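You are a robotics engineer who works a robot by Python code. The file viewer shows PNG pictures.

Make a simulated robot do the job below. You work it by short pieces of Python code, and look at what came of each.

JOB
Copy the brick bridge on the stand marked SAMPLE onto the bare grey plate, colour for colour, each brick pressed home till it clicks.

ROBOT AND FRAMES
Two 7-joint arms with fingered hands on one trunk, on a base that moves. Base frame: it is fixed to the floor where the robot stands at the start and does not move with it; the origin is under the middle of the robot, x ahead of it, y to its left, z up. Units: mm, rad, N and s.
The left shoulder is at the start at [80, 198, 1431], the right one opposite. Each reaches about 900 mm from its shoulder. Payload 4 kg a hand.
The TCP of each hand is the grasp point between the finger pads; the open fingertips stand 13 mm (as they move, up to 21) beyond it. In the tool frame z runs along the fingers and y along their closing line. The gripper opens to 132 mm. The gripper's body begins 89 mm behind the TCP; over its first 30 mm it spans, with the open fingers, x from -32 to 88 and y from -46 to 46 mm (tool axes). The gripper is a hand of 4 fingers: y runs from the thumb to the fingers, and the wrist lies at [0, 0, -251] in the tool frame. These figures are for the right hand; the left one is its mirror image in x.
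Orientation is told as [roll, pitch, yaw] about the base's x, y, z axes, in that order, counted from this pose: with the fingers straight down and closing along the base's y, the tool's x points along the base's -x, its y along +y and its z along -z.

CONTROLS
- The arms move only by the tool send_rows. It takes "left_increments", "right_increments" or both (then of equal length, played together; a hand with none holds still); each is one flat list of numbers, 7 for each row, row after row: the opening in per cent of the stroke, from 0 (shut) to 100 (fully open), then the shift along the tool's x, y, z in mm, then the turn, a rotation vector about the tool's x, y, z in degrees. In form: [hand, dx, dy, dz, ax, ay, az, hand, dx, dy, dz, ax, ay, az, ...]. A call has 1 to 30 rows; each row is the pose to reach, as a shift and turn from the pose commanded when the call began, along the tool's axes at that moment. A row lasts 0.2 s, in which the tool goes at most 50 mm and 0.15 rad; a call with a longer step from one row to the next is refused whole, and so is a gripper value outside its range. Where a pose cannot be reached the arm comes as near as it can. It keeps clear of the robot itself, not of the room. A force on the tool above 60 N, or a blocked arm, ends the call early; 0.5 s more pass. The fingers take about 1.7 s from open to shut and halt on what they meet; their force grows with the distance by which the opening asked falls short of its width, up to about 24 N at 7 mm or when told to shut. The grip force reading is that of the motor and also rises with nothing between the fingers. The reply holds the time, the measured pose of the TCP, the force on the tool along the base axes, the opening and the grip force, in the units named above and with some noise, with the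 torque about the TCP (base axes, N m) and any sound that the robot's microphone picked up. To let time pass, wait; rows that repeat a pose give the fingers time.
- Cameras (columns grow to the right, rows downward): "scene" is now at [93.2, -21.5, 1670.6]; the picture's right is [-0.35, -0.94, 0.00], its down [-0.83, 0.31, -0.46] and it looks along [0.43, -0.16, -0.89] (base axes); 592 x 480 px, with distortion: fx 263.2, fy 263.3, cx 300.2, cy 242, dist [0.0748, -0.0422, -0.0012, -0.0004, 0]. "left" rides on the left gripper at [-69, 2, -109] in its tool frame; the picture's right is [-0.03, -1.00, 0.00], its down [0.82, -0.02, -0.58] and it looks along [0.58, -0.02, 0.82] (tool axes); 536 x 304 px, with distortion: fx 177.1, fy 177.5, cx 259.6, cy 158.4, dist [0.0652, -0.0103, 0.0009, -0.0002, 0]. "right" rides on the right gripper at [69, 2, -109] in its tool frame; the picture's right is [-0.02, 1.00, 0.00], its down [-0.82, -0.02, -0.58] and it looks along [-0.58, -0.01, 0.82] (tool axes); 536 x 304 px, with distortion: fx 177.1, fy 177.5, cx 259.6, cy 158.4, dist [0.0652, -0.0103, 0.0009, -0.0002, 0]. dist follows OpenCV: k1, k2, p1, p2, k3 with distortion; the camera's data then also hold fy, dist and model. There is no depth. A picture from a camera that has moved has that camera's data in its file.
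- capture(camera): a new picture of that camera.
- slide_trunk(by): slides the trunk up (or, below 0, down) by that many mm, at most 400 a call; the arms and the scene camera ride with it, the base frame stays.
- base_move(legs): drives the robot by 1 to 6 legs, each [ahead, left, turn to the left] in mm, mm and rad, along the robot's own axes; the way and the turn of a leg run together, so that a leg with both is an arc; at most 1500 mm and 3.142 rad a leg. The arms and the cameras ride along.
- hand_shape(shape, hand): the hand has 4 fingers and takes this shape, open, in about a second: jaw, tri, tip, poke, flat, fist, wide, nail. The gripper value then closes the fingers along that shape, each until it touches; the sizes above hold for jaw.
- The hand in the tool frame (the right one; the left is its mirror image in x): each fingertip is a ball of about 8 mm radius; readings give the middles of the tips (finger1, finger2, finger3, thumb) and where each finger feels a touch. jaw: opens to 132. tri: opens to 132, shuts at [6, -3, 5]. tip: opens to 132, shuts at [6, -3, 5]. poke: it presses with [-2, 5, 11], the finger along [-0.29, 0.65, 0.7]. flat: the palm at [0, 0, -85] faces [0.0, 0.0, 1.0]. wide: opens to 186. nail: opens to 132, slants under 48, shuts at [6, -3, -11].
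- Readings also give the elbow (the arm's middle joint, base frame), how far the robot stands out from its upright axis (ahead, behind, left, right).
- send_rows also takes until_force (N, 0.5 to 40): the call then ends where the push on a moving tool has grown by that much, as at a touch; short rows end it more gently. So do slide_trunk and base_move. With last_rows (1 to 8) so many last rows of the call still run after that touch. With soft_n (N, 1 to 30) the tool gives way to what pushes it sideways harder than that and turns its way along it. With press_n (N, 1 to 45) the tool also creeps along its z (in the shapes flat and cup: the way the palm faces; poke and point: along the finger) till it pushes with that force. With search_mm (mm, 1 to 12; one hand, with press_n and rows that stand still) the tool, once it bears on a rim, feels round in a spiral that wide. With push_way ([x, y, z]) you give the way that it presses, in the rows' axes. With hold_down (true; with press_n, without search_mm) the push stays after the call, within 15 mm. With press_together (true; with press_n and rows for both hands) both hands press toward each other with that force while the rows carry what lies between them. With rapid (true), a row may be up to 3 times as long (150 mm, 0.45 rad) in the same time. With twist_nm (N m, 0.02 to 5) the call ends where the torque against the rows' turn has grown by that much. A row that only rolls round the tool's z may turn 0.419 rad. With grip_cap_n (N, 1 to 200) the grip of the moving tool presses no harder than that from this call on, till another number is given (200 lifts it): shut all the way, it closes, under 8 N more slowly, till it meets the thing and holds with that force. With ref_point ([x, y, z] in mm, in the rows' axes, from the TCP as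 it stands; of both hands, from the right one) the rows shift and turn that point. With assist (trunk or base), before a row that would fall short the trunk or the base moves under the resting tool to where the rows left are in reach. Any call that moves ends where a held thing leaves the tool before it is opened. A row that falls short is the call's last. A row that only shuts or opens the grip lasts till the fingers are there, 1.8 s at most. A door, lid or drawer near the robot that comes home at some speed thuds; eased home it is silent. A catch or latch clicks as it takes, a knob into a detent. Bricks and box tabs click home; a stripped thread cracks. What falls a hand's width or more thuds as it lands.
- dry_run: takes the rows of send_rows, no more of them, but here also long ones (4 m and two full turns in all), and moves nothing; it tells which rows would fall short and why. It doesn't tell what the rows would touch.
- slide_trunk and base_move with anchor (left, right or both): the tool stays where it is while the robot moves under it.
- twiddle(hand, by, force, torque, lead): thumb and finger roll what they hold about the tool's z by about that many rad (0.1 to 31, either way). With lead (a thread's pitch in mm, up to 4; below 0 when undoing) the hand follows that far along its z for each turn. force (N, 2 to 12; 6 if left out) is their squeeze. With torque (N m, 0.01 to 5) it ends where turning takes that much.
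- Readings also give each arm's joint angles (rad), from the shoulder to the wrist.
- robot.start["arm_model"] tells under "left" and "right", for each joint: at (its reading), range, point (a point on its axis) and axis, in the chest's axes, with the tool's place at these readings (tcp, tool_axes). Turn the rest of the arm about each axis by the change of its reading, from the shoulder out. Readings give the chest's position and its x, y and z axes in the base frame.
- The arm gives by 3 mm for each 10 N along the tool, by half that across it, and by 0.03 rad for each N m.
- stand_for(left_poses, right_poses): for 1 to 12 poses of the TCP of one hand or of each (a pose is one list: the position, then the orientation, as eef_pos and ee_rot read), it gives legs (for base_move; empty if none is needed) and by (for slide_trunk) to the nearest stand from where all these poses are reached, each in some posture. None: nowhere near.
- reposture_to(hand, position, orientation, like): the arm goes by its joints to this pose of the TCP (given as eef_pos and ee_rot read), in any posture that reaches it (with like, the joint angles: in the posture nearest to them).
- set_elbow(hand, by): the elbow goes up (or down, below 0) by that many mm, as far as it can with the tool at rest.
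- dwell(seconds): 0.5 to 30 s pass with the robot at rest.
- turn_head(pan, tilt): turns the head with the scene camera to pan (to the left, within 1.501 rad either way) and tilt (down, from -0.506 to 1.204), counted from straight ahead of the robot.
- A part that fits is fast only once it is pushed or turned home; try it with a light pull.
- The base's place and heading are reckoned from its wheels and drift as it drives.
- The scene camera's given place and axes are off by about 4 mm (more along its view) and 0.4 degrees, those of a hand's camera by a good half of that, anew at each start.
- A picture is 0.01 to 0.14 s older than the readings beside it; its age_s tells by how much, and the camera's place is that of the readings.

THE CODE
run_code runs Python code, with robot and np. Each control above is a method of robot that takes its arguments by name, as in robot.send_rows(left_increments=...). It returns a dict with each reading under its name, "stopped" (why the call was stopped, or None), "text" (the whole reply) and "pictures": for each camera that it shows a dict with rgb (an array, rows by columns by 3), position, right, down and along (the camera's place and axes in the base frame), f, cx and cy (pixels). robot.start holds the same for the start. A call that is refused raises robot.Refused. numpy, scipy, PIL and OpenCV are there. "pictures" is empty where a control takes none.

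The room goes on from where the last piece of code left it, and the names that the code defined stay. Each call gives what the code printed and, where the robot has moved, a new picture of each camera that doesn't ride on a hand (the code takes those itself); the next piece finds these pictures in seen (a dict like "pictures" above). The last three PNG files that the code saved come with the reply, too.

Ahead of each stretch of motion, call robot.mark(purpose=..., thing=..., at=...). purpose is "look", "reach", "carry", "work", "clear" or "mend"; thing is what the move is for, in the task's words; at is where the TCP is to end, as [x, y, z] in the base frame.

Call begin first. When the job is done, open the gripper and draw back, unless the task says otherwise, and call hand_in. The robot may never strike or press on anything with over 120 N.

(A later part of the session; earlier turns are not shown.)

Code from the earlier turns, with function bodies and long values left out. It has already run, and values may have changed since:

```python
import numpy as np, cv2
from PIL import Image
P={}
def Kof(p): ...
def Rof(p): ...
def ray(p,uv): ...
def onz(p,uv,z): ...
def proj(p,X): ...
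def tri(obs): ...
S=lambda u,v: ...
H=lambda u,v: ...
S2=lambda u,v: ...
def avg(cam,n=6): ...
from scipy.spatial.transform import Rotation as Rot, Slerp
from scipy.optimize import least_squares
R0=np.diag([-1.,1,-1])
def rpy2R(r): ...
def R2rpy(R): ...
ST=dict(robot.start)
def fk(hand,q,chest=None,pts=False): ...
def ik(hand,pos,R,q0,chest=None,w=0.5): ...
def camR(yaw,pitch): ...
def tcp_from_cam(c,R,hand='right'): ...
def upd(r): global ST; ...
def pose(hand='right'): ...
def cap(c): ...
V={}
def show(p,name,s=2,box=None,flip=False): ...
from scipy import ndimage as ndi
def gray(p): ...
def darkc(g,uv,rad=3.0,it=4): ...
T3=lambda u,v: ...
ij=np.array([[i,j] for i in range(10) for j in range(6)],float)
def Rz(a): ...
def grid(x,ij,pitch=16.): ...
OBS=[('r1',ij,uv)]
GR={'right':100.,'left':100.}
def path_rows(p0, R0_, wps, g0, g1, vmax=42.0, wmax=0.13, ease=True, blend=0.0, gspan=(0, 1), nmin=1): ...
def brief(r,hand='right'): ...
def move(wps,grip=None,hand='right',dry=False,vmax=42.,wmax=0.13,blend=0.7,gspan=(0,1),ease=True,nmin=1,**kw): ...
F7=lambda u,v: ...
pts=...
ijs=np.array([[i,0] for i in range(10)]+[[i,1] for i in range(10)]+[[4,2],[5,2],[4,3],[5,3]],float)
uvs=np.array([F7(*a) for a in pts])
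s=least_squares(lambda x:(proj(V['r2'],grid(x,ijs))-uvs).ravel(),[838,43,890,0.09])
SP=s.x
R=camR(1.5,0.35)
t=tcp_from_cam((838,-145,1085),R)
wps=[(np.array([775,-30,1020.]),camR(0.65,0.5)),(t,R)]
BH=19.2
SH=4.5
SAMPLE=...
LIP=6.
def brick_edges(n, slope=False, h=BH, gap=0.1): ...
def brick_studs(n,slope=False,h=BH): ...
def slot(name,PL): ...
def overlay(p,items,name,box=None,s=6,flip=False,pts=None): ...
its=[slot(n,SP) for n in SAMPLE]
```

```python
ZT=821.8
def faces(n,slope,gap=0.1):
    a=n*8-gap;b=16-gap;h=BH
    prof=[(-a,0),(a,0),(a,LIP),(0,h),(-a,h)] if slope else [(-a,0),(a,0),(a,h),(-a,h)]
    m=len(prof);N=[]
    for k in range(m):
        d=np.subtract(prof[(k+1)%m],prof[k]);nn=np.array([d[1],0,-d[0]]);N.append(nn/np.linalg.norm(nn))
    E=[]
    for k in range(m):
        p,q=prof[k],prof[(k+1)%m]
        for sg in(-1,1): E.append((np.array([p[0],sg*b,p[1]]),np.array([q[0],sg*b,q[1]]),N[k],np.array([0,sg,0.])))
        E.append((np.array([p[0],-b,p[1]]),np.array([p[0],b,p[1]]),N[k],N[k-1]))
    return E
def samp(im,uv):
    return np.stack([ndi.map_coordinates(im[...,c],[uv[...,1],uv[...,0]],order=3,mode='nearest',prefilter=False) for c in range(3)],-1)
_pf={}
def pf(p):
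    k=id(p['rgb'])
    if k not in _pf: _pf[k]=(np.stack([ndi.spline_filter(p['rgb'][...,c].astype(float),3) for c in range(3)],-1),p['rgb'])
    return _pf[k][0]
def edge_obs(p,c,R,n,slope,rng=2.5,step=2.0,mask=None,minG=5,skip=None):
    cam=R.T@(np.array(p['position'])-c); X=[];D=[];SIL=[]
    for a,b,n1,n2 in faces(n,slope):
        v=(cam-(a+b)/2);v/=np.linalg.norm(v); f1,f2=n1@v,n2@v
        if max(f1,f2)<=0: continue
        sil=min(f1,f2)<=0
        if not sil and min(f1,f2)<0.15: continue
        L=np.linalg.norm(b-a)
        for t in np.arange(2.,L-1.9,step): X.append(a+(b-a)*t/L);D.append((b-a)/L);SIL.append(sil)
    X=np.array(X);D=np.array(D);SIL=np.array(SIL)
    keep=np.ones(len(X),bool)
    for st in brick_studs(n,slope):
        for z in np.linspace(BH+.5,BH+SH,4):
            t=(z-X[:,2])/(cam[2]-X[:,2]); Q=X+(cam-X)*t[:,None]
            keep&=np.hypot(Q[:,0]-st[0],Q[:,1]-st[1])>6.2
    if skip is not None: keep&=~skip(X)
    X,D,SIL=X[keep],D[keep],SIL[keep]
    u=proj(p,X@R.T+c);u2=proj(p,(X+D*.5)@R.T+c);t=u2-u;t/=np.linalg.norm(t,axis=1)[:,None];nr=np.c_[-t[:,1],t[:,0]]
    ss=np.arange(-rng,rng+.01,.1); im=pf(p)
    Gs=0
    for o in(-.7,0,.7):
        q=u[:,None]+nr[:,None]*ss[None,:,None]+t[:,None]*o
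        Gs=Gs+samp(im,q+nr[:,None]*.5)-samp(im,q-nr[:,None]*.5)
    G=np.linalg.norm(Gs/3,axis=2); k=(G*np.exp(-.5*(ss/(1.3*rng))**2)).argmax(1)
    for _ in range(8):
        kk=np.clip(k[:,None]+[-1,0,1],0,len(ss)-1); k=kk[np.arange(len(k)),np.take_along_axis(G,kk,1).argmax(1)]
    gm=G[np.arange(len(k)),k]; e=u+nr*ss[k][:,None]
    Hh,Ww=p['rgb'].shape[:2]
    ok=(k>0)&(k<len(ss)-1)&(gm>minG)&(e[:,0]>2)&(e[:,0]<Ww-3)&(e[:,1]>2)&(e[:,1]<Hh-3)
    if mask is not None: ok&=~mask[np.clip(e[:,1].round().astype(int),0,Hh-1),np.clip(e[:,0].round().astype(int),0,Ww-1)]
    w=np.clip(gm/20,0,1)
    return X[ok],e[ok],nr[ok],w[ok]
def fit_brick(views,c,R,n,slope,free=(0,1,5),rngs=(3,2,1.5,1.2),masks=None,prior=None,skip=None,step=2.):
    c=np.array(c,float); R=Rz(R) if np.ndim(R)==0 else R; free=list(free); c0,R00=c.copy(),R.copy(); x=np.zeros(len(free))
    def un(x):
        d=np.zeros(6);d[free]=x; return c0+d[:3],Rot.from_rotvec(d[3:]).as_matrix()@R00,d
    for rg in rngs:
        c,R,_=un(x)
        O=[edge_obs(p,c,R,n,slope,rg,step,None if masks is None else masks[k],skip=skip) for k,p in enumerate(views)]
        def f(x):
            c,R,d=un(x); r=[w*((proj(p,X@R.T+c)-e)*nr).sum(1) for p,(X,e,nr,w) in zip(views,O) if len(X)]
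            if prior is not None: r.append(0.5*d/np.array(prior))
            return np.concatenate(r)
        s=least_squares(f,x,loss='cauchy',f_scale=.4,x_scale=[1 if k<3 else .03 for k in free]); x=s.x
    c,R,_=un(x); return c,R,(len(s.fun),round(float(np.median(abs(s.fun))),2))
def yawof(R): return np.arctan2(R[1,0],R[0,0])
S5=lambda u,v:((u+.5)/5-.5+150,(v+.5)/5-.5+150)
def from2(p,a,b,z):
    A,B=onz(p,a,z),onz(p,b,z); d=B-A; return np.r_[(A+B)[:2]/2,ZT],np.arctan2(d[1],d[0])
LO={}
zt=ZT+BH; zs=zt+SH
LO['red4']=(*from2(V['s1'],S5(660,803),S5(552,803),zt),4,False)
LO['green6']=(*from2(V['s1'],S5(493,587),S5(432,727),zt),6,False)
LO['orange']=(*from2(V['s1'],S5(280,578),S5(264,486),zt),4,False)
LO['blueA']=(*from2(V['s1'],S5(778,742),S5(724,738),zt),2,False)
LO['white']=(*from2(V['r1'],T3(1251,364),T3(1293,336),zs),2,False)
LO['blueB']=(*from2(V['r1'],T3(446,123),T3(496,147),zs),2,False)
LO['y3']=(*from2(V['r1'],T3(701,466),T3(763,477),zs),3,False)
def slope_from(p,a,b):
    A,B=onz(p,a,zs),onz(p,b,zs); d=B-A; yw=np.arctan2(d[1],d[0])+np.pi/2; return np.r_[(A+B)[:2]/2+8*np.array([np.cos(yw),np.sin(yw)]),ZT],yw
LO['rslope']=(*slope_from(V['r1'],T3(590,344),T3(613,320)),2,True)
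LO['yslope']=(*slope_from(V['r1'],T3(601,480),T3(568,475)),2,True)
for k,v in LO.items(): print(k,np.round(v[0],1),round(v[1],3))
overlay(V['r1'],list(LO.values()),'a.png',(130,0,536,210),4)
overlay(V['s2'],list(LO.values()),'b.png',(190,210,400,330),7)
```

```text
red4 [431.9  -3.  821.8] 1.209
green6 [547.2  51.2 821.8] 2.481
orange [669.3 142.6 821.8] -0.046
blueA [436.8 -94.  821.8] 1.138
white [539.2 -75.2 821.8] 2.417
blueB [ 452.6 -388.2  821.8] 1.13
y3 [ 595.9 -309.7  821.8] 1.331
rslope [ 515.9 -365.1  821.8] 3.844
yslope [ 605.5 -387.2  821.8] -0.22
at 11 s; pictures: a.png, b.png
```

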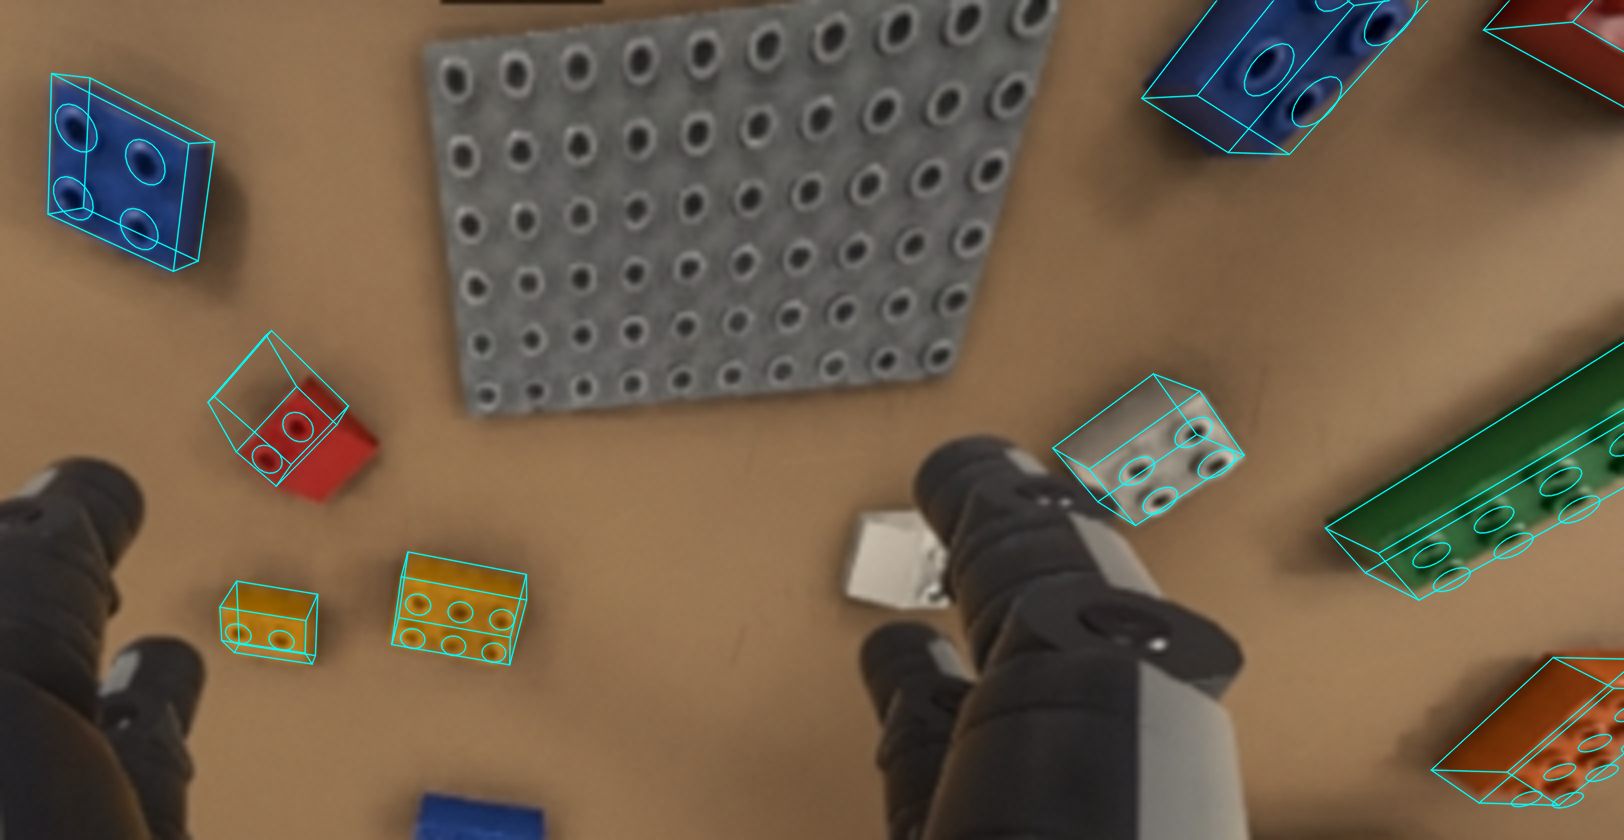

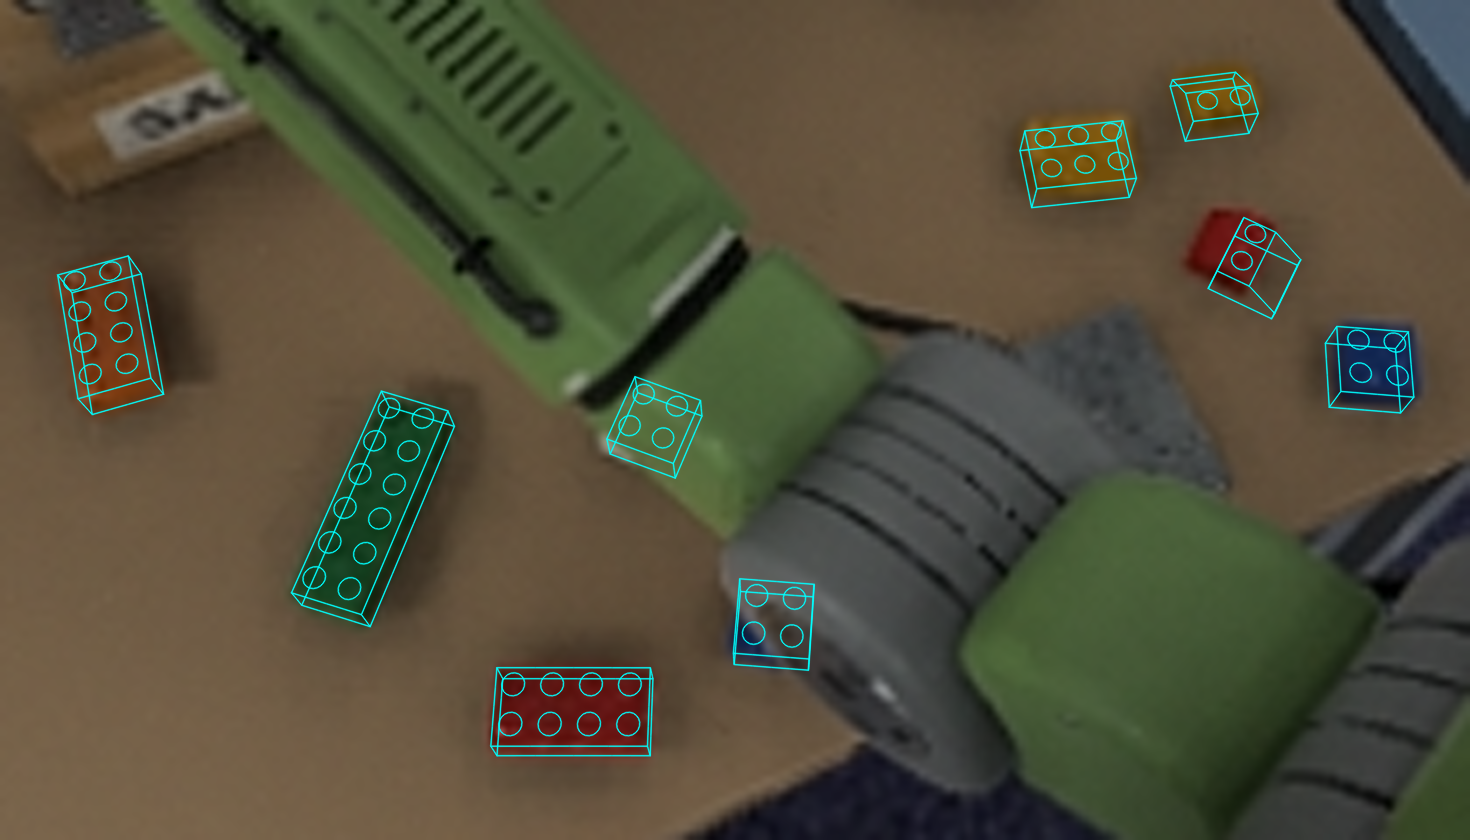

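```python
LO['rslope']=(*slope_from(V['r1'],T3(613,320),T3(590,344)),2,True)
C8=lambda u,v:((u+.5)/8-.5+180,(v+.5)/8-.5+110)
LO['wslope']=(*slope_from(P['right'],C8(1200,636),C8(1208,600)),2,True)
for k in ['blueB','y3','rslope','yslope','white']:
    c,R,info=fit_brick([V['r1']],*LO[k]); LO[k]=(c,yawof(R),*LO[k][2:]); print(k,np.round(c,1),round(yawof(R),3),info)
for k in ['wslope','red4','green6','orange','blueA']:
    c,R,info=fit_brick([V['s1']]+([P['right']] if k in('wslope','red4') else []),*LO[k]); LO[k]=(c,yawof(R),*LO[k][2:]); print(k,np.round(c,1),round(yawof(R),3),info)
def down(yaw): return rpy2R([0,0,yaw])
c,yw=LO['red4'][:2]
t=np.r_[c[:2],885.]
wps=[(np.array([690,-45,1000.]),camR(1.4,0.2)),(np.r_[c[0]+25,c[1]-3,915.],down(yw)),(t,down(yw))]
move(wps,grip=55,dry=True)
robot.mark(purpose='reach',thing='red 2x4 brick',at=[c[0],c[1],ZT+19])
r=move(wps,grip=55,gspan=(.3,1))
V['r4']=cap('right'); overlay(V['r4'],[LO['red4']],'a.png',None,3); show(V['r4'],'b.png',8,(190,50,340,190))
print(r['right_fingertips'],r['right_joint angles'],r['chest position'])
```

```text
blueB [ 453.4 -389.   821.8] 1.125 (99, 0.32)
y3 [ 596.5 -310.2  821.8] 1.289 (93, 0.29)
rslope [ 528.9 -355.6  821.8] 0.729 (87, 0.26)
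yslope [ 605.8 -387.3  821.8] -0.232 (104, 0.21)
white [540.1 -74.1 821.8] 2.402 (83, 0.23)
wslope [ 580.5 -140.6  821.8] -1.576 (180, 0.27)
red4 [432.1  -3.6 821.8] 1.211 (204, 0.28)
green6 [546.   52.  821.8] 2.461 (190, 0.16)
orange [667.7 142.3 821.8] 0.006 (136, 0.39)
blueA [437.3 -93.4 821.8] 1.058 (75, 0.11)
12 every row is in reach
right fingertips at the last pose, as now bent (base frame): [[356.0, 6.0, 883.0], [369.0, 39.0, 883.0], [507.0, -13.0, 882.0], [495.0, -46.0, 882.0]]
t 14.6 stopped: None | pos [432.2, -3.3, 887.8] rot [0.006, -0.003, 1.212] F [1.0, 0.8, 0.3] T [0.02, 0.02, 0.02] w 71.8 gf 0.2
    right joints allow a turn about the tool's z of: [4.363, -2.094]
[[17.5, 44.5, 5.0], [-18.5, 44.2, 5.4], [-17.6, -44.1, 5.5], [18.1, -43.1, 5.3]] [-0.757, -0.733, 1.051, 1.51, 0.852, -2.304, -1.182] [151.2, 0.6, 1369.0]
at 15 s; pictures: scene, a.png, b.png
```

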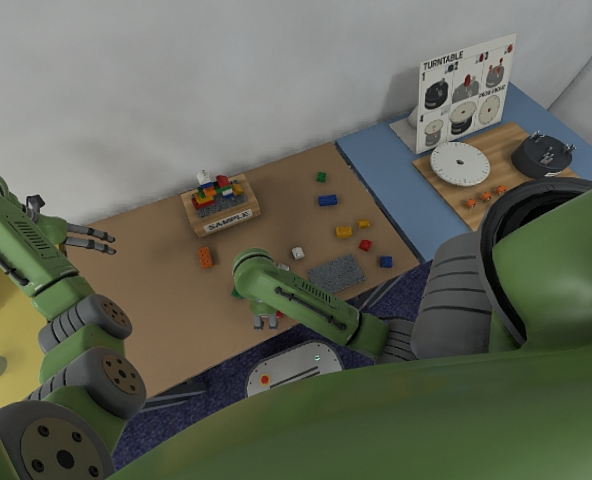

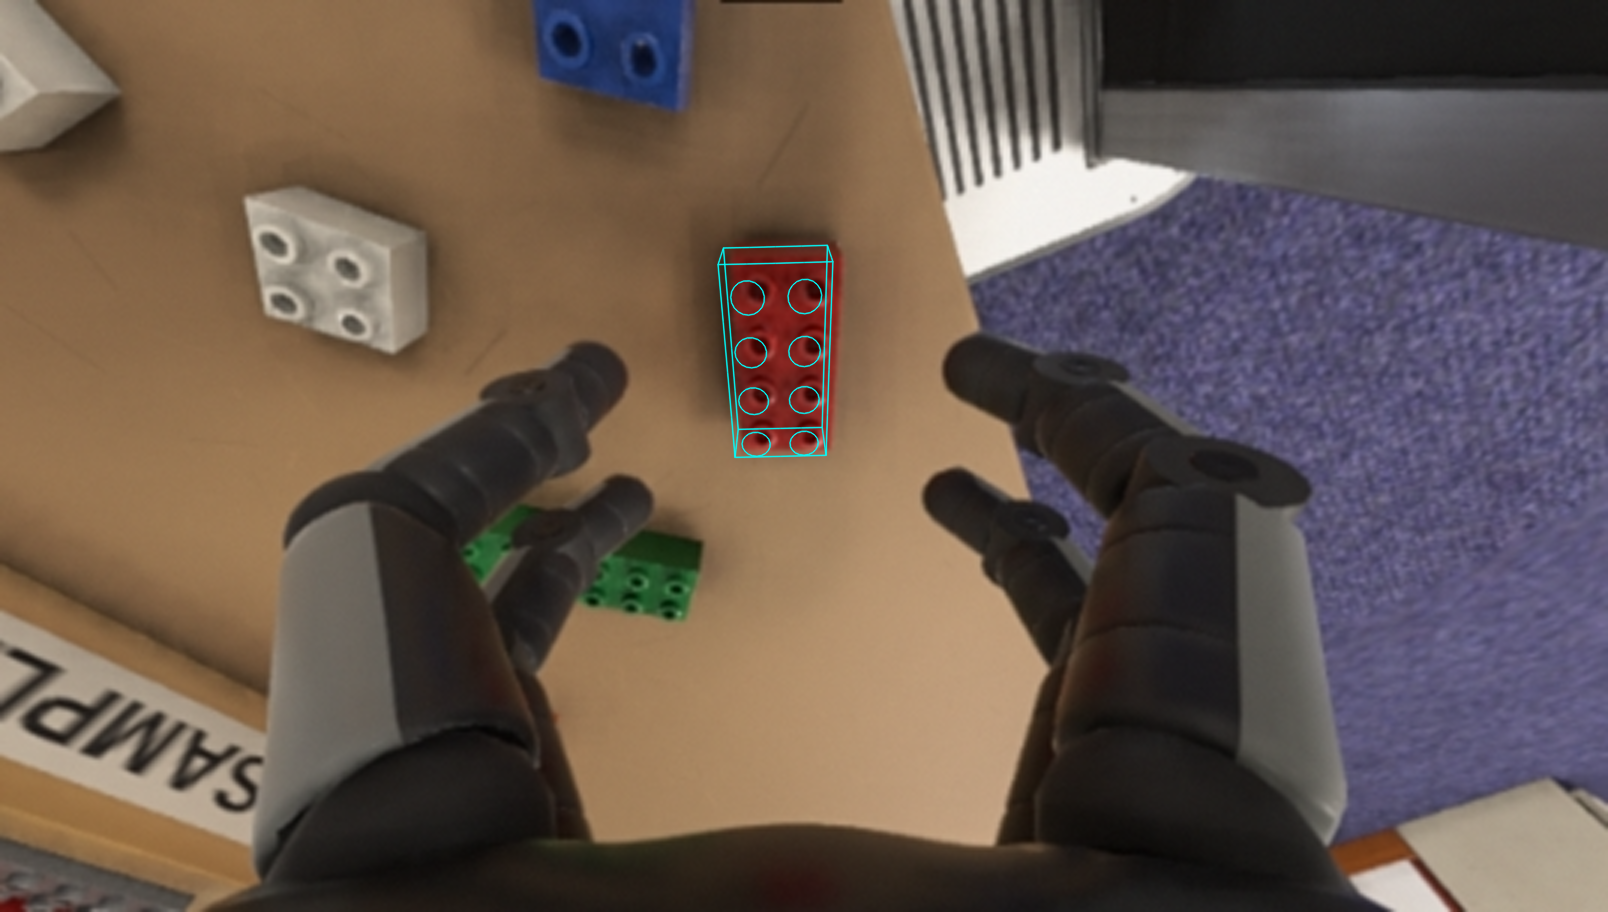

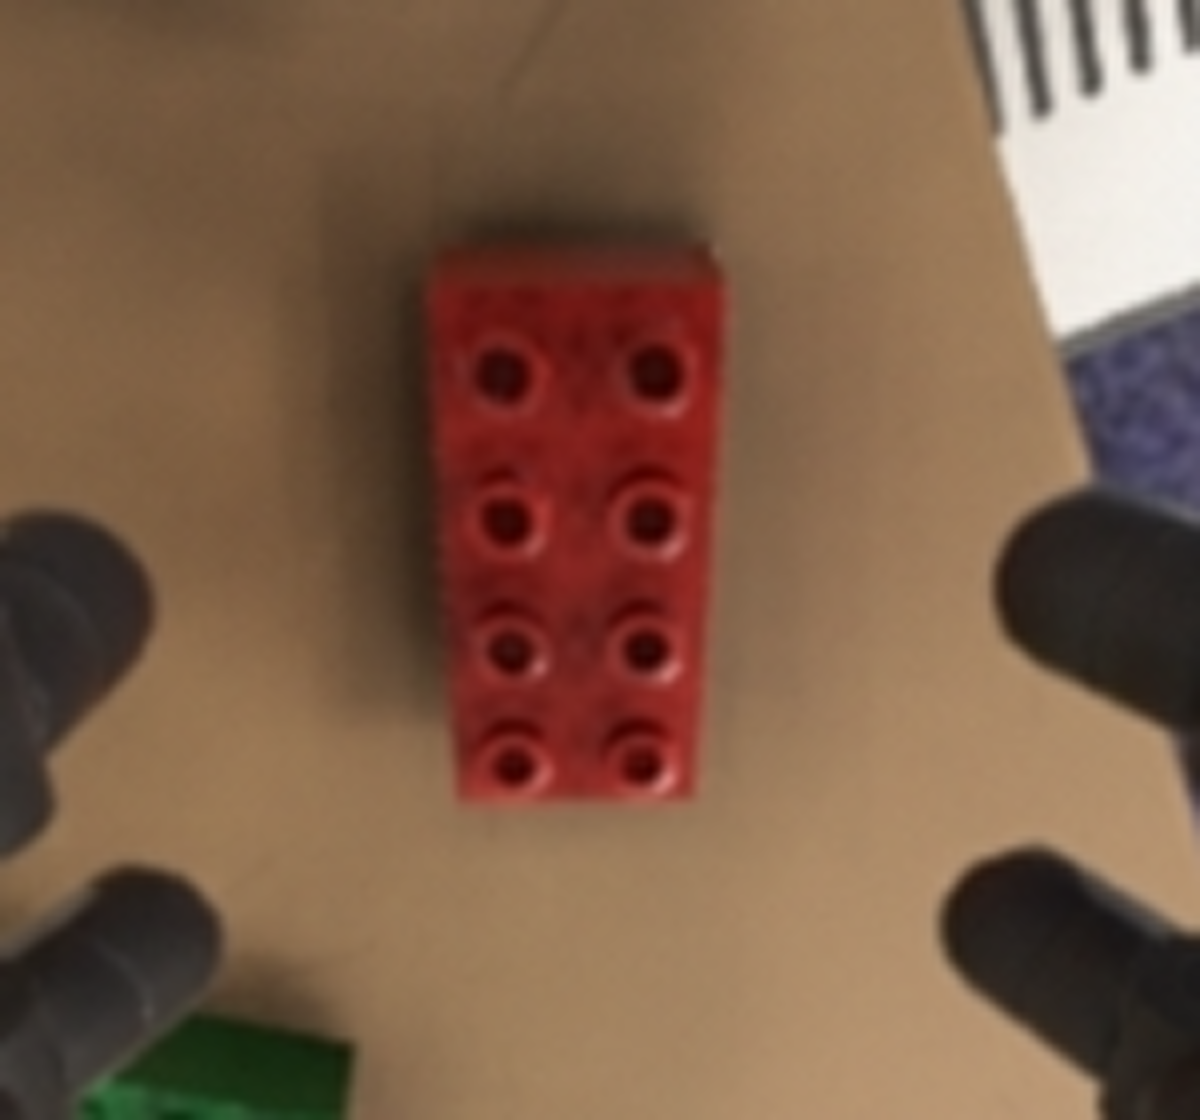

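```python
RD={'r1':([510.0,-283.1,961.1],[-0.001,0.003,0]),'r2':([766.7,34.6,987.1],[-0.001,-0.6,0.096]),'r3':([847.1,-44.5,1007.6],[-0.006,-0.346,1.495]),'r4':([432.2,-3.3,887.8],[0.006,-0.003,1.212]),'r0':([360.4,-283.5,1021.2],[-0.001,0.001,0])}
V['r0']=P['right']
for k,(p,rp) in RD.items():
    R=rpy2R(rp); print(k,np.round(R.T@(V[k]['position']-p),2),np.round(Rot.from_matrix(Rof(V[k])@R).as_rotvec(),4))
def corr(p,d):
    q=dict(p); Rc=Rof(p); q['position']=np.array(p['position'])+Rc.T@d[:3]
    Rn=Rot.from_rotvec(d[3:6]).as_matrix().T@Rc; q['right'],q['down'],q['along']=Rn; return q
# sample plate studs in r3
F8=lambda u,v:(340-1-((u+.5)/8-.5),215-1-((v+.5)/8-.5))
o3=[((9,0),(229,1109)),((8,0),(233,1004)),((7,0),(240,913)),((6,0),(245,831)),((9,1),(348,1087)),((8,1),(346,985)),((7,1),(345,896)),((9,5),(794,1005)),((8,5),(766,912)),((7,5),(740,833)),((9,4),(687,1025)),((6,5),(720,761))]
ij3=np.array([a for a,b in o3],float); uv3=np.array([darkc(gray(V['r3']),F8(*b),2.6) for a,b in o3])
uv2=np.array([darkc(gray(V['r2']),u,2.3) for u in uvs[:20]]); ij2=ijs[:20]
B8=lambda u,v:((u+.5)/8-.5+190,(v+.5)/8-.5+50)
red_uv=np.array([darkc(V['r4']['rgb'][...,0].astype(float),B8(*b),4.2) for b in [(503,374),(655,373),(507,521),(649,520),(511,651),(645,649),(513,765),(640,763)]])
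st=brick_studs(4); 
wh4=np.array([darkc(gray(V['r4']),T3(*b),3.5) for b in [(274,242),(347,267),(283,302),(353,324)]])
wh1=np.array([darkc(gray(V['r1']),T3(*b),2.5) for b in [(1244,353),(1260,376),(1286,325),(1301,348)]])
def match(p,X,uv):
    u=proj(p,X); return np.array([np.argmin(np.linalg.norm(u-a,axis=1)) for a in uv])
def bs(x,n,sl=False): return brick_studs(n,sl)@Rz(x[3]).T+x[:3]
xr=np.r_[LO['red4'][0],LO['red4'][1]];xw=np.r_[LO['white'][0],LO['white'][1]]
mr=match(V['r4'],bs(xr,4),red_uv);m4=match(V['r4'],bs(xw,2),wh4);m1=match(V['r1'],bs(xw,2),wh1);print(mr,m4,m1)
def f(x):
    d=x[:6];pl=x[6:10];sp=x[10:14];r_=x[14:18];w_=x[18:22];e=x[22:].reshape(4,6)
    C={k:corr(V[k],d+e[i]) for i,k in enumerate(['r1','r2','r3','r4'])}
    r=[(proj(C['r1'],grid(pl,ij))-OBS[0][2]),(proj(C['r2'],grid(sp,ij2))-uv2),(proj(C['r3'],grid(sp,ij3))-uv3),proj(C['r4'],bs(r_,4)[mr])-red_uv,proj(C['r4'],bs(w_,2)[m4])-wh4,proj(C['r1'],bs(w_,2)[m1])-wh1]
    return np.r_[np.concatenate([a.ravel() for a in r])/.2,d/[2,2,2.5,.004,.004,.004],(e/[.5,.5,.5,.002,.002,.002]).ravel(),(r_[2]-w_[2])/.1]
s=least_squares(f,np.r_[np.zeros(6),469.2,-224.2,830.3,.05,SP,xr,xw,np.zeros(24)],x_scale='jac')
print(np.round(s.x[:22],4),s.fun.std()); print(np.round(np.sqrt(np.diag(np.linalg.inv(s.jac.T@s.jac)))[:22],4)); print(np.round(s.x[22:].reshape(4,6),4))
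DC=s.x[:6]
def tips_overlay(p,tips,pp,R,name,box,s=6):
    im=cv2.resize(p['rgb'][box[1]:box[3],box[0]:box[2]],None,fx=s,fy=s,interpolation=cv2.INTER_CUBIC).copy()
    for t in tips:
        X=pp+R@np.array(t); v=X-p['position']; v/=np.linalg.norm(v); a=np.cross(v,[0,0,1]);a/=np.linalg.norm(a);b=np.cross(v,a); th=np.linspace(0,6.283,40)
        u=proj(p,X+8*(np.outer(np.cos(th),a)+np.outer(np.sin(th),b)))
        cv2.polylines(im,[np.round(((u-box[:2]+.5)*s-.5)*16).astype(np.int32)],False,(0,255,255),1,cv2.LINE_AA,4)
    Image.fromarray(im).save(name)
tips_overlay(corr(V['r4'],DC),ST['right_fingertips'],*pose(),'a.png',(160,90,370,210),7)
```

```text
r1 [  69.02    2.09 -107.9 ] [ 0.4791  0.4928 -1.5409]
r2 [  67.83    2.87 -109.05] [ 0.4765  0.4889 -1.5422]
r3 [  70.05    1.57 -108.71] [ 0.4803  0.4897 -1.5404]
r4 [  70.16    1.77 -108.6 ] [ 0.4798  0.4896 -1.5396]
r0 [  67.11    2.29 -108.74] [ 0.4785  0.4927 -1.5406]
[0 1 2 3 4 5 6 7] [1 3 0 2] [1 0 3 2]
[-9.712000e-01 -7.237000e-01 -8.364000e-01 -4.900000e-03  7.000000e-04
 -2.700000e-03  4.689825e+02 -2.258445e+02  8.304424e+02  5.290000e-02
  8.255655e+02  4.312770e+01  9.021422e+02  9.190000e-02  4.299619e+02
 -3.974700e+00  8.191754e+02  1.194600e+00  5.398951e+02 -7.362680e+01
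  8.191954e+02  2.392300e+00] 0.9688504241778444
[0.716  1.4264 1.1268 0.0023 0.0026 0.0022 0.7824 0.7683 1.7334 0.0032
 0.718  0.6295 1.7369 0.0037 0.7634 0.8735 1.664  0.0047 0.86   0.9271
 1.6624 0.0063]
[[ 2.310e-02 -4.370e-02 -4.380e-02  4.000e-04 -1.700e-03 -1.300e-03]
 [-7.730e-02 -3.682e-01  1.856e-01  3.000e-04 -1.300e-03 -1.500e-03]
 [ 5.880e-02  3.728e-01 -1.831e-01 -1.000e-03  1.500e-03  1.000e-03]
 [-6.530e-02 -6.100e-03  8.000e-03 -9.000e-04  1.700e-03  1.100e-03]]
at 15 s; pictures: a.png
```

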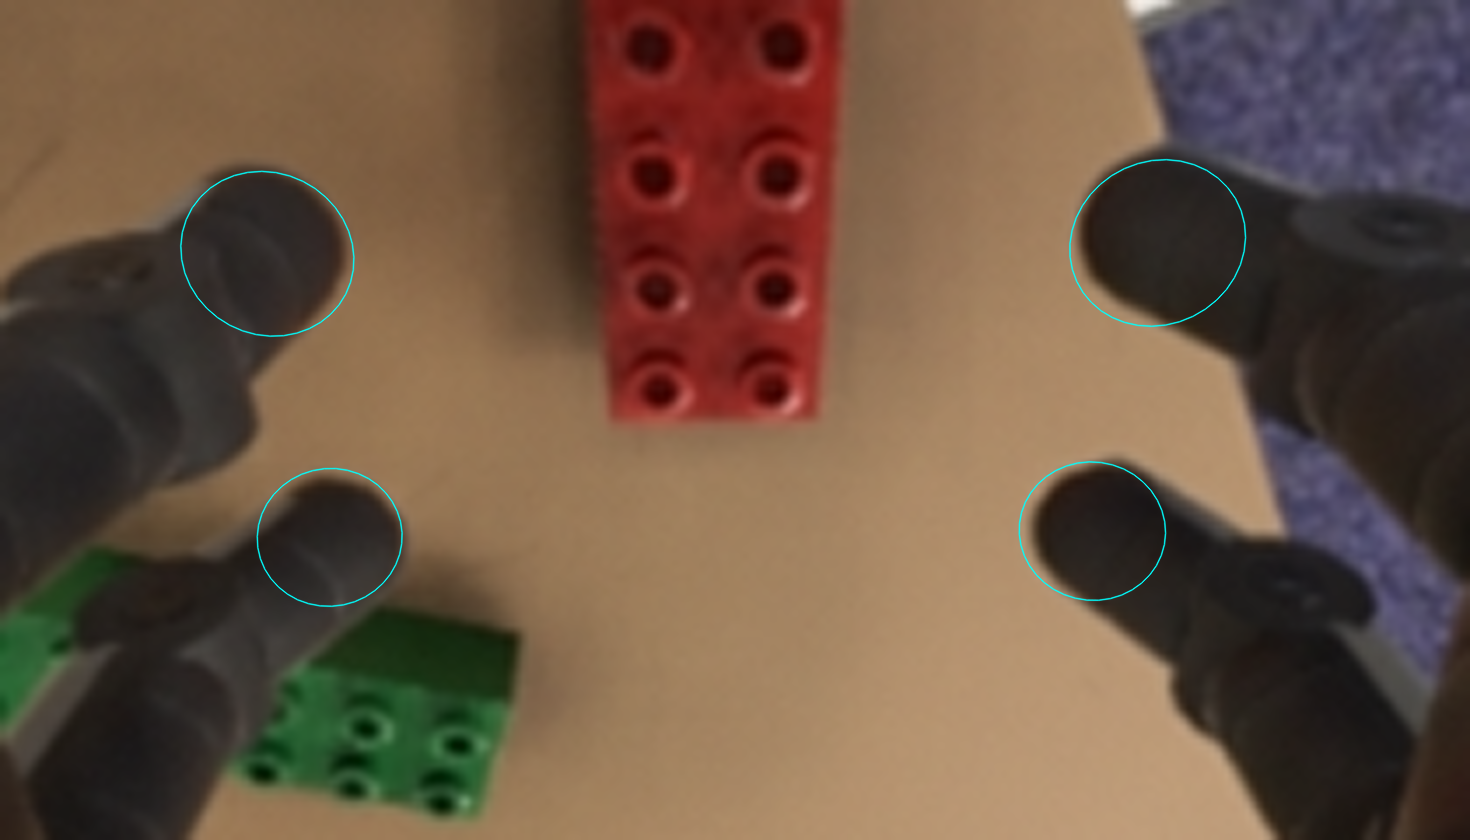

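```python
G8=lambda u,v:(350-1-((u+.5)/8-.5),215-1-((v+.5)/8-.5))
c2=corr(V['r2'],DC+s.x[28:34]); sp=s.x[10:14]
for sgn,(a,b) in [(1,((25,1206),(28,1241))),(-1,((1364,1176),(1362,1210)))]:
    X=sp[:3]+Rz(sp[3])@[-48,sgn*80,0]
    for q in (a,b):
        z=least_squares(lambda z:proj(c2,X+[0,0,z[0]])[0]-G8(*q),[0]); print(sgn,z.x,z.fun)
c4=corr(V['r4'],DC);c1=corr(V['r1'],DC)
print(fit_brick([c4],[430,-4,819.5],1.195,4,False,free=(0,1,2,5)))
print(fit_brick([c4],[540,-73.6,819.5],2.39,2,False,free=(0,1,2,5)))
print(fit_brick([c4,c1],[540,-73.6,819.5],2.39,2,False,free=(0,1,2,5)))
print(fit_brick([c1],[453,-389,819.5],1.125,2,False,free=(0,1,2,5)))
for k in ['y3','yslope','rslope','blueB']:
    c,R,i=fit_brick([c1,corr(V['r0'],DC)],*LO[k],free=(0,1,2,5));print(k,c,yawof(R),i)
RCT=Rot.from_matrix([Rof(V[k])@rpy2R(RD[k][1]) for k in RD]).mean().as_matrix(); OCT=np.array([68.9,2.1,-108.7])
def tcp_of(p): 
    R=Rof(p).T@RCT; R=Rot.from_matrix(R).as_matrix(); return np.array(p['position'])-R@OCT,R
for k in RD: print(k,np.round(tcp_of(V[k])[0],1),np.round(R2rpy(tcp_of(V[k])[1]),4))
```

```text
1 [-4.55990805] [ 1.94337066 -0.4072026 ]
1 [-9.70838887] [ 1.42732143 -0.29731774]
-1 [-4.70208136] [-1.64094565 -0.27357475]
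-1 [-9.76787148] [-1.19725793 -0.19828727]
(array([430.50902267,  -3.67761388, 818.63961619]), array([[ 0.36511408, -0.93096278,  0.        ],
       [ 0.93096278,  0.36511408,  0.        ],
       [ 0.        ,  0.        ,  1.        ]]), (111, 0.1))
(array([540.53664967, -73.5745567 , 819.67302994]), array([[-0.73237979, -0.68089635,  0.        ],
       [ 0.68089635, -0.73237979,  0.        ],
       [ 0.        ,  0.        ,  1.        ]]), (91, 0.11))
(array([540.15983196, -73.53358776, 820.22805367]), array([[-0.73528449, -0.6777586 ,  0.        ],
       [ 0.6777586 , -0.73528449,  0.        ],
       [ 0.        ,  0.        ,  1.        ]]), (176, 0.2))
(array([ 453.93246321, -392.93515722,  815.48175698]), array([[ 0.4295723 , -0.90303247,  0.        ],
       [ 0.90303247,  0.4295723 ,  0.        ],
       [ 0.        ,  0.        ,  1.        ]]), (102, 0.1))
y3 [ 597.85340181 -311.27017381  821.60696683] 1.298109168437616 (175, 0.22)
yslope [ 606.76839669 -388.50537534  822.76042043] -0.232377388722714 (173, 0.34)
rslope [ 528.93071837 -356.43055004  823.74023039] 0.7234374877523908 (185, 0.27)
blueB [ 453.88686841 -392.33126026  816.7602889 ] 1.1243006824812674 (159, 0.21)
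r1 [ 510.  -283.3  960.4] [-0.002   0.0016 -0.0008]
r2 [767.2  35.4 987.7] [-3.000e-04 -5.973e-01  9.470e-02]
r3 [ 847.3  -45.6 1007.3] [-0.0049 -0.3463  1.4958]
r4 [431.9  -4.5 887.7] [ 0.0069 -0.003   1.2135]
r0 [ 362.3 -283.5 1021.3] [-0.0023 -0.     -0.0005]
at 15 s; pictures: none, as the robot has not moved
```

```python
ZT=820.0
LAST={}
def pose(hand='right'):
    if hand!='right': return np.array(ST[hand+'_eef_pos'],float),rpy2R(ST[hand+'_ee_rot'])
    return tcp_of(cap('right'))
def view(name):
    V[name]=cap('right'); return corr(V[name],DC)
def grip(g,n=1,hand='right',**kw):
    r=upd(robot.send_rows(**{hand+'_increments':[float(g),0,0,0,0,0,0]*n},**kw)); GR[hand]=g; brief(r,hand); print('   tips',r[hand+'_fingertips']); return r
c,R,i=fit_brick([c4],[430,-4,819.5],1.195,4,False); yw=yawof(R); print(c,yw)
t=np.r_[c[:2],839.7]
r=move([(t,down(yw))],grip=38,vmax=22)
p=view('r5'); print(pose()[0],R2rpy(pose()[1]))
c,R,i=fit_brick([p],c,yw,4,False,free=(0,1,2,5)); print(c,yawof(R),i)
overlay(p,[(c,R,4,False)],'a.png',(160,70,370,230),7)
```

```text
[430.4459602   -3.92468958 819.5       ] 1.1967370007538916
t 15.8 stopped: None | pos [429.9, -2.6, 840.4] rot [0.001, 0.001, 1.194] F [0.8, -0.4, -0.6] T [0.02, 0.01, 0.0] w 49.8 gf 0.0
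    right joints allow a turn about the tool's z of: [4.363, -1.745]
[431.60791909  -4.26682114 839.79077522] [0.00174791 0.00153626 1.19491611]
[431.62254925  -4.89844732 820.02718095] 1.1908125530843223 (108, 0.19)
at 16 s; pictures: scene, a.png
```

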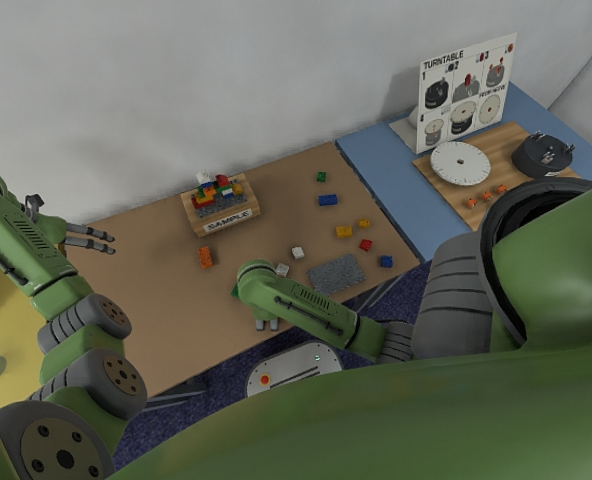

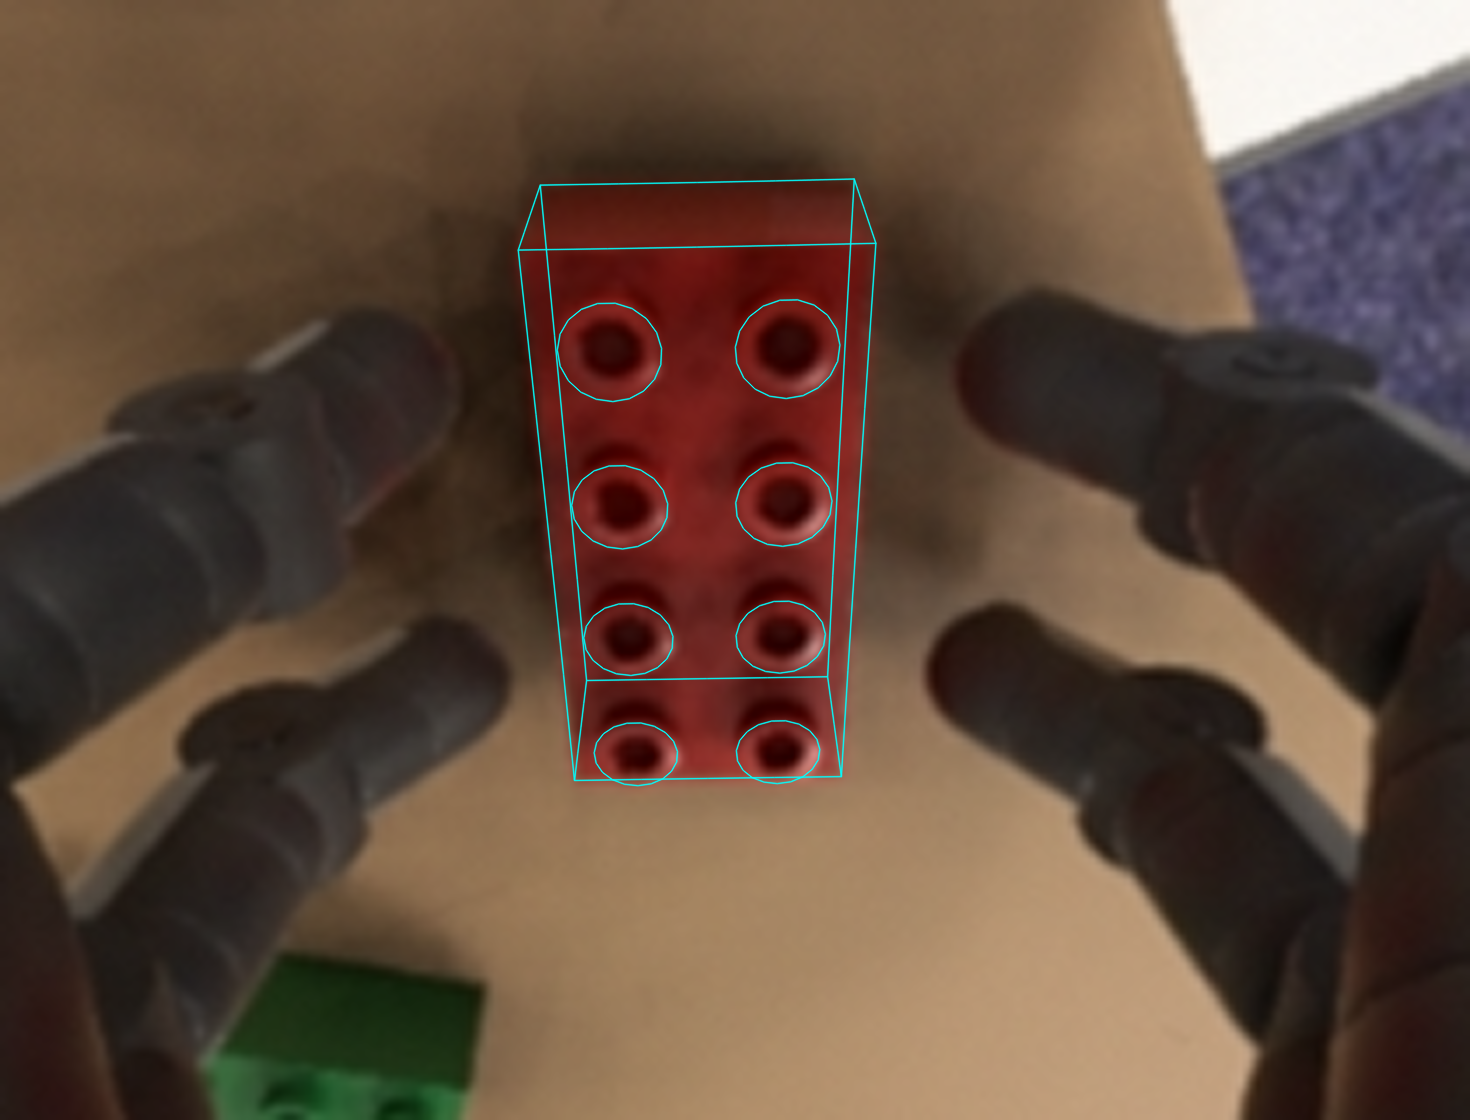

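```python
def pose(hand='right'):
    a,Ra=np.array(ST[hand+'_eef_pos'],float),rpy2R(ST[hand+'_ee_rot'])
    if hand!='right': return a,Ra
    b,Rb=tcp_of(cap('right')); return (a+b)/2,Rot.from_matrix([Ra,Rb]).mean().as_matrix()
def toolcam(p):
    # the picture with its camera expressed in a hand frame H (x away from the camera, z up, origin TCP)
    q=dict(p); Rc=RCT@R0.T; q['position']=R0@OCT; q['right'],q['down'],q['along']=Rc
    return corr(q,DC)
def stud_fit(p,c,R,n,slope,free=(0,1,2,3,4,5),ch=None,prior=None,edges=True,mask=None,skip=None,hide=()):
    c0=np.array(c,float);R00=Rz(R) if np.ndim(R)==0 else R; free=list(free); x=np.zeros(len(free))
    def un(x):
        d=np.zeros(6);d[free]=x; return c0+d[:3],Rot.from_rotvec(d[3:]).as_matrix()@R00,d
    g=p['rgb'].astype(float).max(2); st=brick_studs(n,slope)-[0,0,0.3]
    st=st[[k for k in range(len(st)) if k not in hide]]
    for rg in (2.5,1.5,1.2):
        c,R,_=un(x); X=st@R.T+c; u0=proj(p,X); dist=(X-p['position'])@p['along']
        uv=np.array([darkc(g,u,3.6*p['f']/d) for u,d in zip(u0,dist)])
        E=edge_obs(p,c,R,n,slope,rg,2.,mask,skip=skip)
        def f(x):
            c,R,d=un(x); r=[2*(proj(p,st@R.T+c)-uv).ravel()]
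            if edges: r.append(E[3]*((proj(p,E[0]@R.T+c)-E[1])*E[2]).sum(1))
            if prior is not None: r.append(.5*d/np.array(prior))
            return np.concatenate(r)
        s=least_squares(f,x,loss='cauchy',f_scale=.5,x_scale=[1 if k<3 else .03 for k in free]); x=s.x
    c,R,_=un(x); return c,R,np.round([np.abs(s.fun[:2*len(st)]).mean()/2,np.median(abs(s.fun[2*len(st):])) if edges else 0,len(s.fun)],2)
def rv(R): return np.round(Rot.from_matrix(R).as_rotvec(),4)
print('before',[(np.round(a[0],2),rv(a[1]),a[2]) for a in [stud_fit(toolcam(V['r5']),[0,0,-19.8],0,4,False)]])
r=grip(0)
view('r6'); h=toolcam(V['r6'])
HB=stud_fit(h,[0,0,-19.8],0,4,False); print(np.round(HB[0],2),rv(HB[1]),HB[2])
overlay(h,[(HB[0],HB[1],4,False)],'a.png',(160,70,370,230),7)
```

```text
before [(array([ -0.65,  -0.5 , -19.56]), array([-0.0178, -0.0006, -0.0039]), array([  0.15,   0.18, 124.  ]))]
t 17.3 stopped: None | pos [430.0, -2.7, 840.4] rot [0.001, 0.001, 1.194] F [0.5, 0.3, 0.5] T [0.03, -0.03, 0.0] w 29.8 gf 23.2
    right_mean force: [-0.06, 0.0, 0.28]
    right_touch: [[17.6, 14.7, 4.0], [-18.8, 16.3, 3.9], [-18.4, -15.9, 4.4], [18.2, -17.8, 3.9]]
    right joints allow a turn about the tool's z of: [4.363, -1.745]
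   tips [[18.1, 19.5, 3.8], [-18.3, 19.9, 3.8], [-17.8, -20.4, 4.5], [17.9, -21.2, 4.3]]
[ -0.63   0.11 -18.57] [-0.0116 -0.0031  0.0199] [  0.12   0.2  112.  ]
at 17 s; pictures: scene, a.png
```

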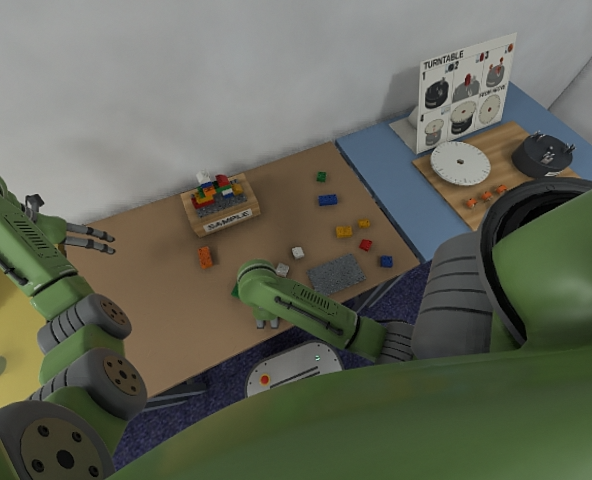

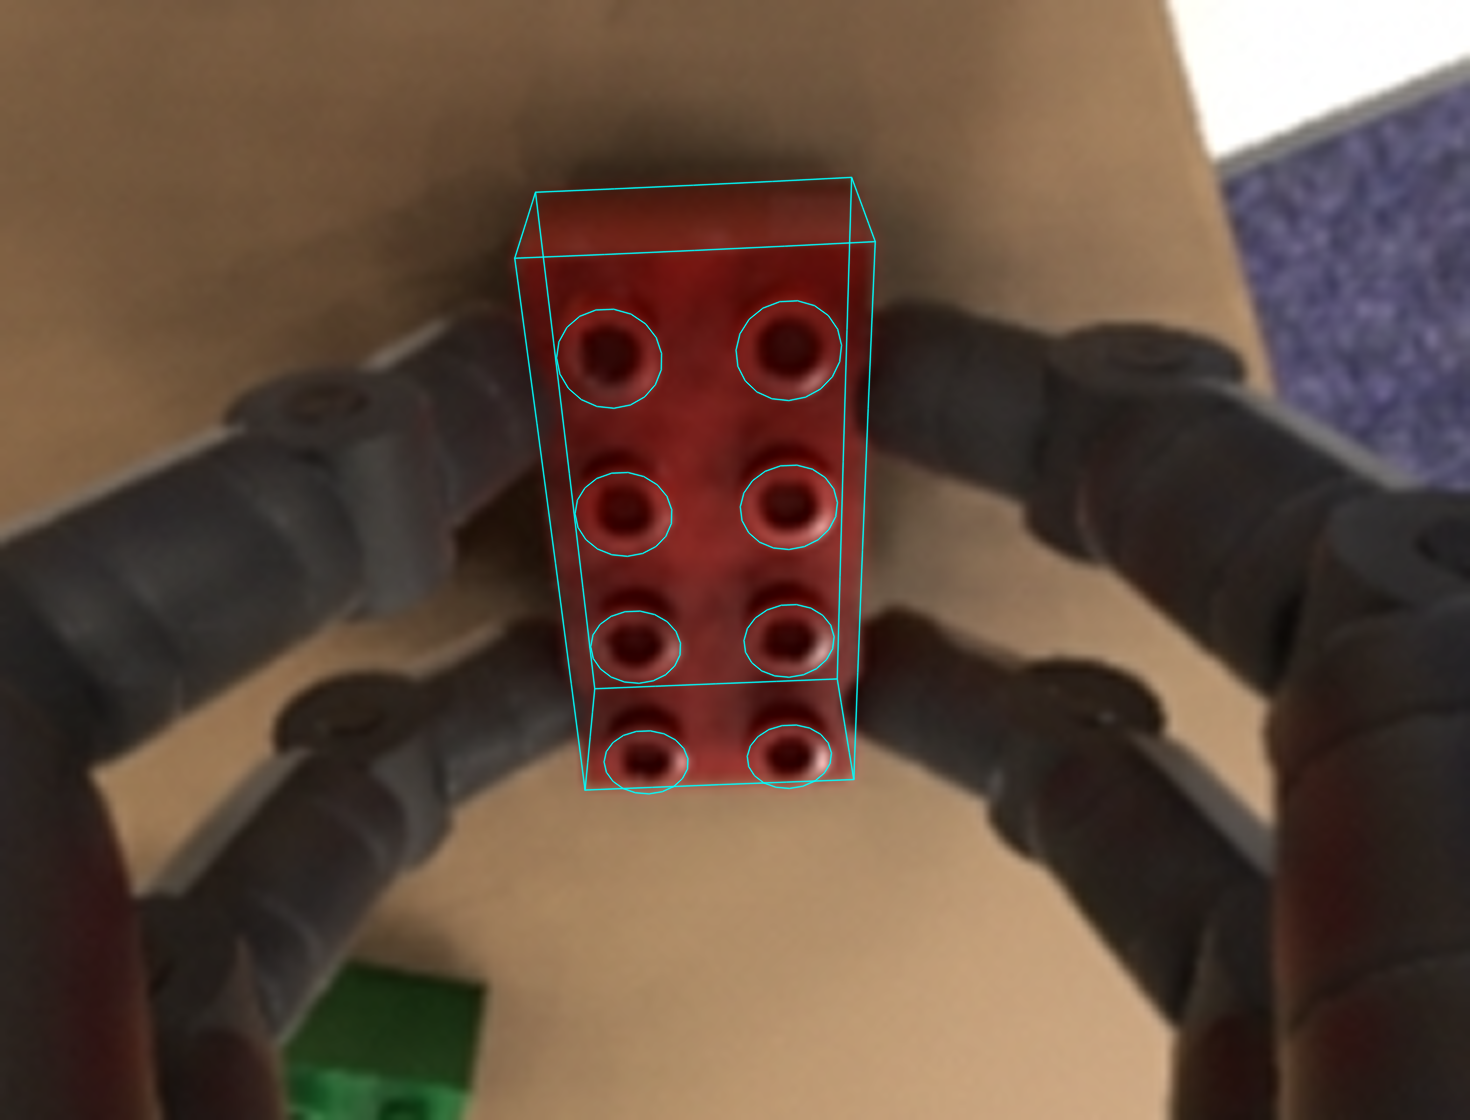

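```python
PL=np.array([469.0,-225.8,830.4,0.053])
def hand_for(c,yaw,hb):
    # TCP pose that puts the held brick (hb in the hand frame) level at c, yaw
    RH=Rz(yaw)@hb[1].T; return np.array(c)-RH@hb[0],RH@R0
def flat(hb): return (hb[0],Rz(yawof(hb[1])))
c,yw,n,sl=slot('red4',PL); yw+=np.pi
t,Rt=hand_for(c+[0,0,SH+7],yw,flat(HB)); print(t,R2rpy(Rt))
p0,Rp=pose()
wps=[(p0+[0,-4,42],Rp),(np.r_[t[0],t[1]+8,882],Rt),(t,Rt)]
robot.mark(purpose='carry',thing='red 2x4 brick',at=hand_for(c,yw,HB)[0].tolist())
r=move(wps,vmax=32,blend=.7)
p=view('r7'); overlay(p,[slot('red4',PL)],'a.png',(100,0,440,240),4,pts=grid(PL,ij))
```

```text
[ 466.54559843 -177.23530761  855.97471019] [0.         0.         1.60388895]
t 19.6 stopped: None | pos [466.5, -176.9, 856.9] rot [-0.004, 0.002, 1.607] F [0.8, -1.1, -0.3] T [-0.01, 0.04, -0.01] w 29.8 gf 24.2
    right_touch: [[18.1, 15.6, 3.8], [-18.4, 15.4, 3.8], [-18.7, -16.2, 5.2], [18.9, -17.8, 4.3]]
    right joints allow a turn about the tool's z of: [5.411, -0.698]
at 20 s; pictures: scene, a.png
```

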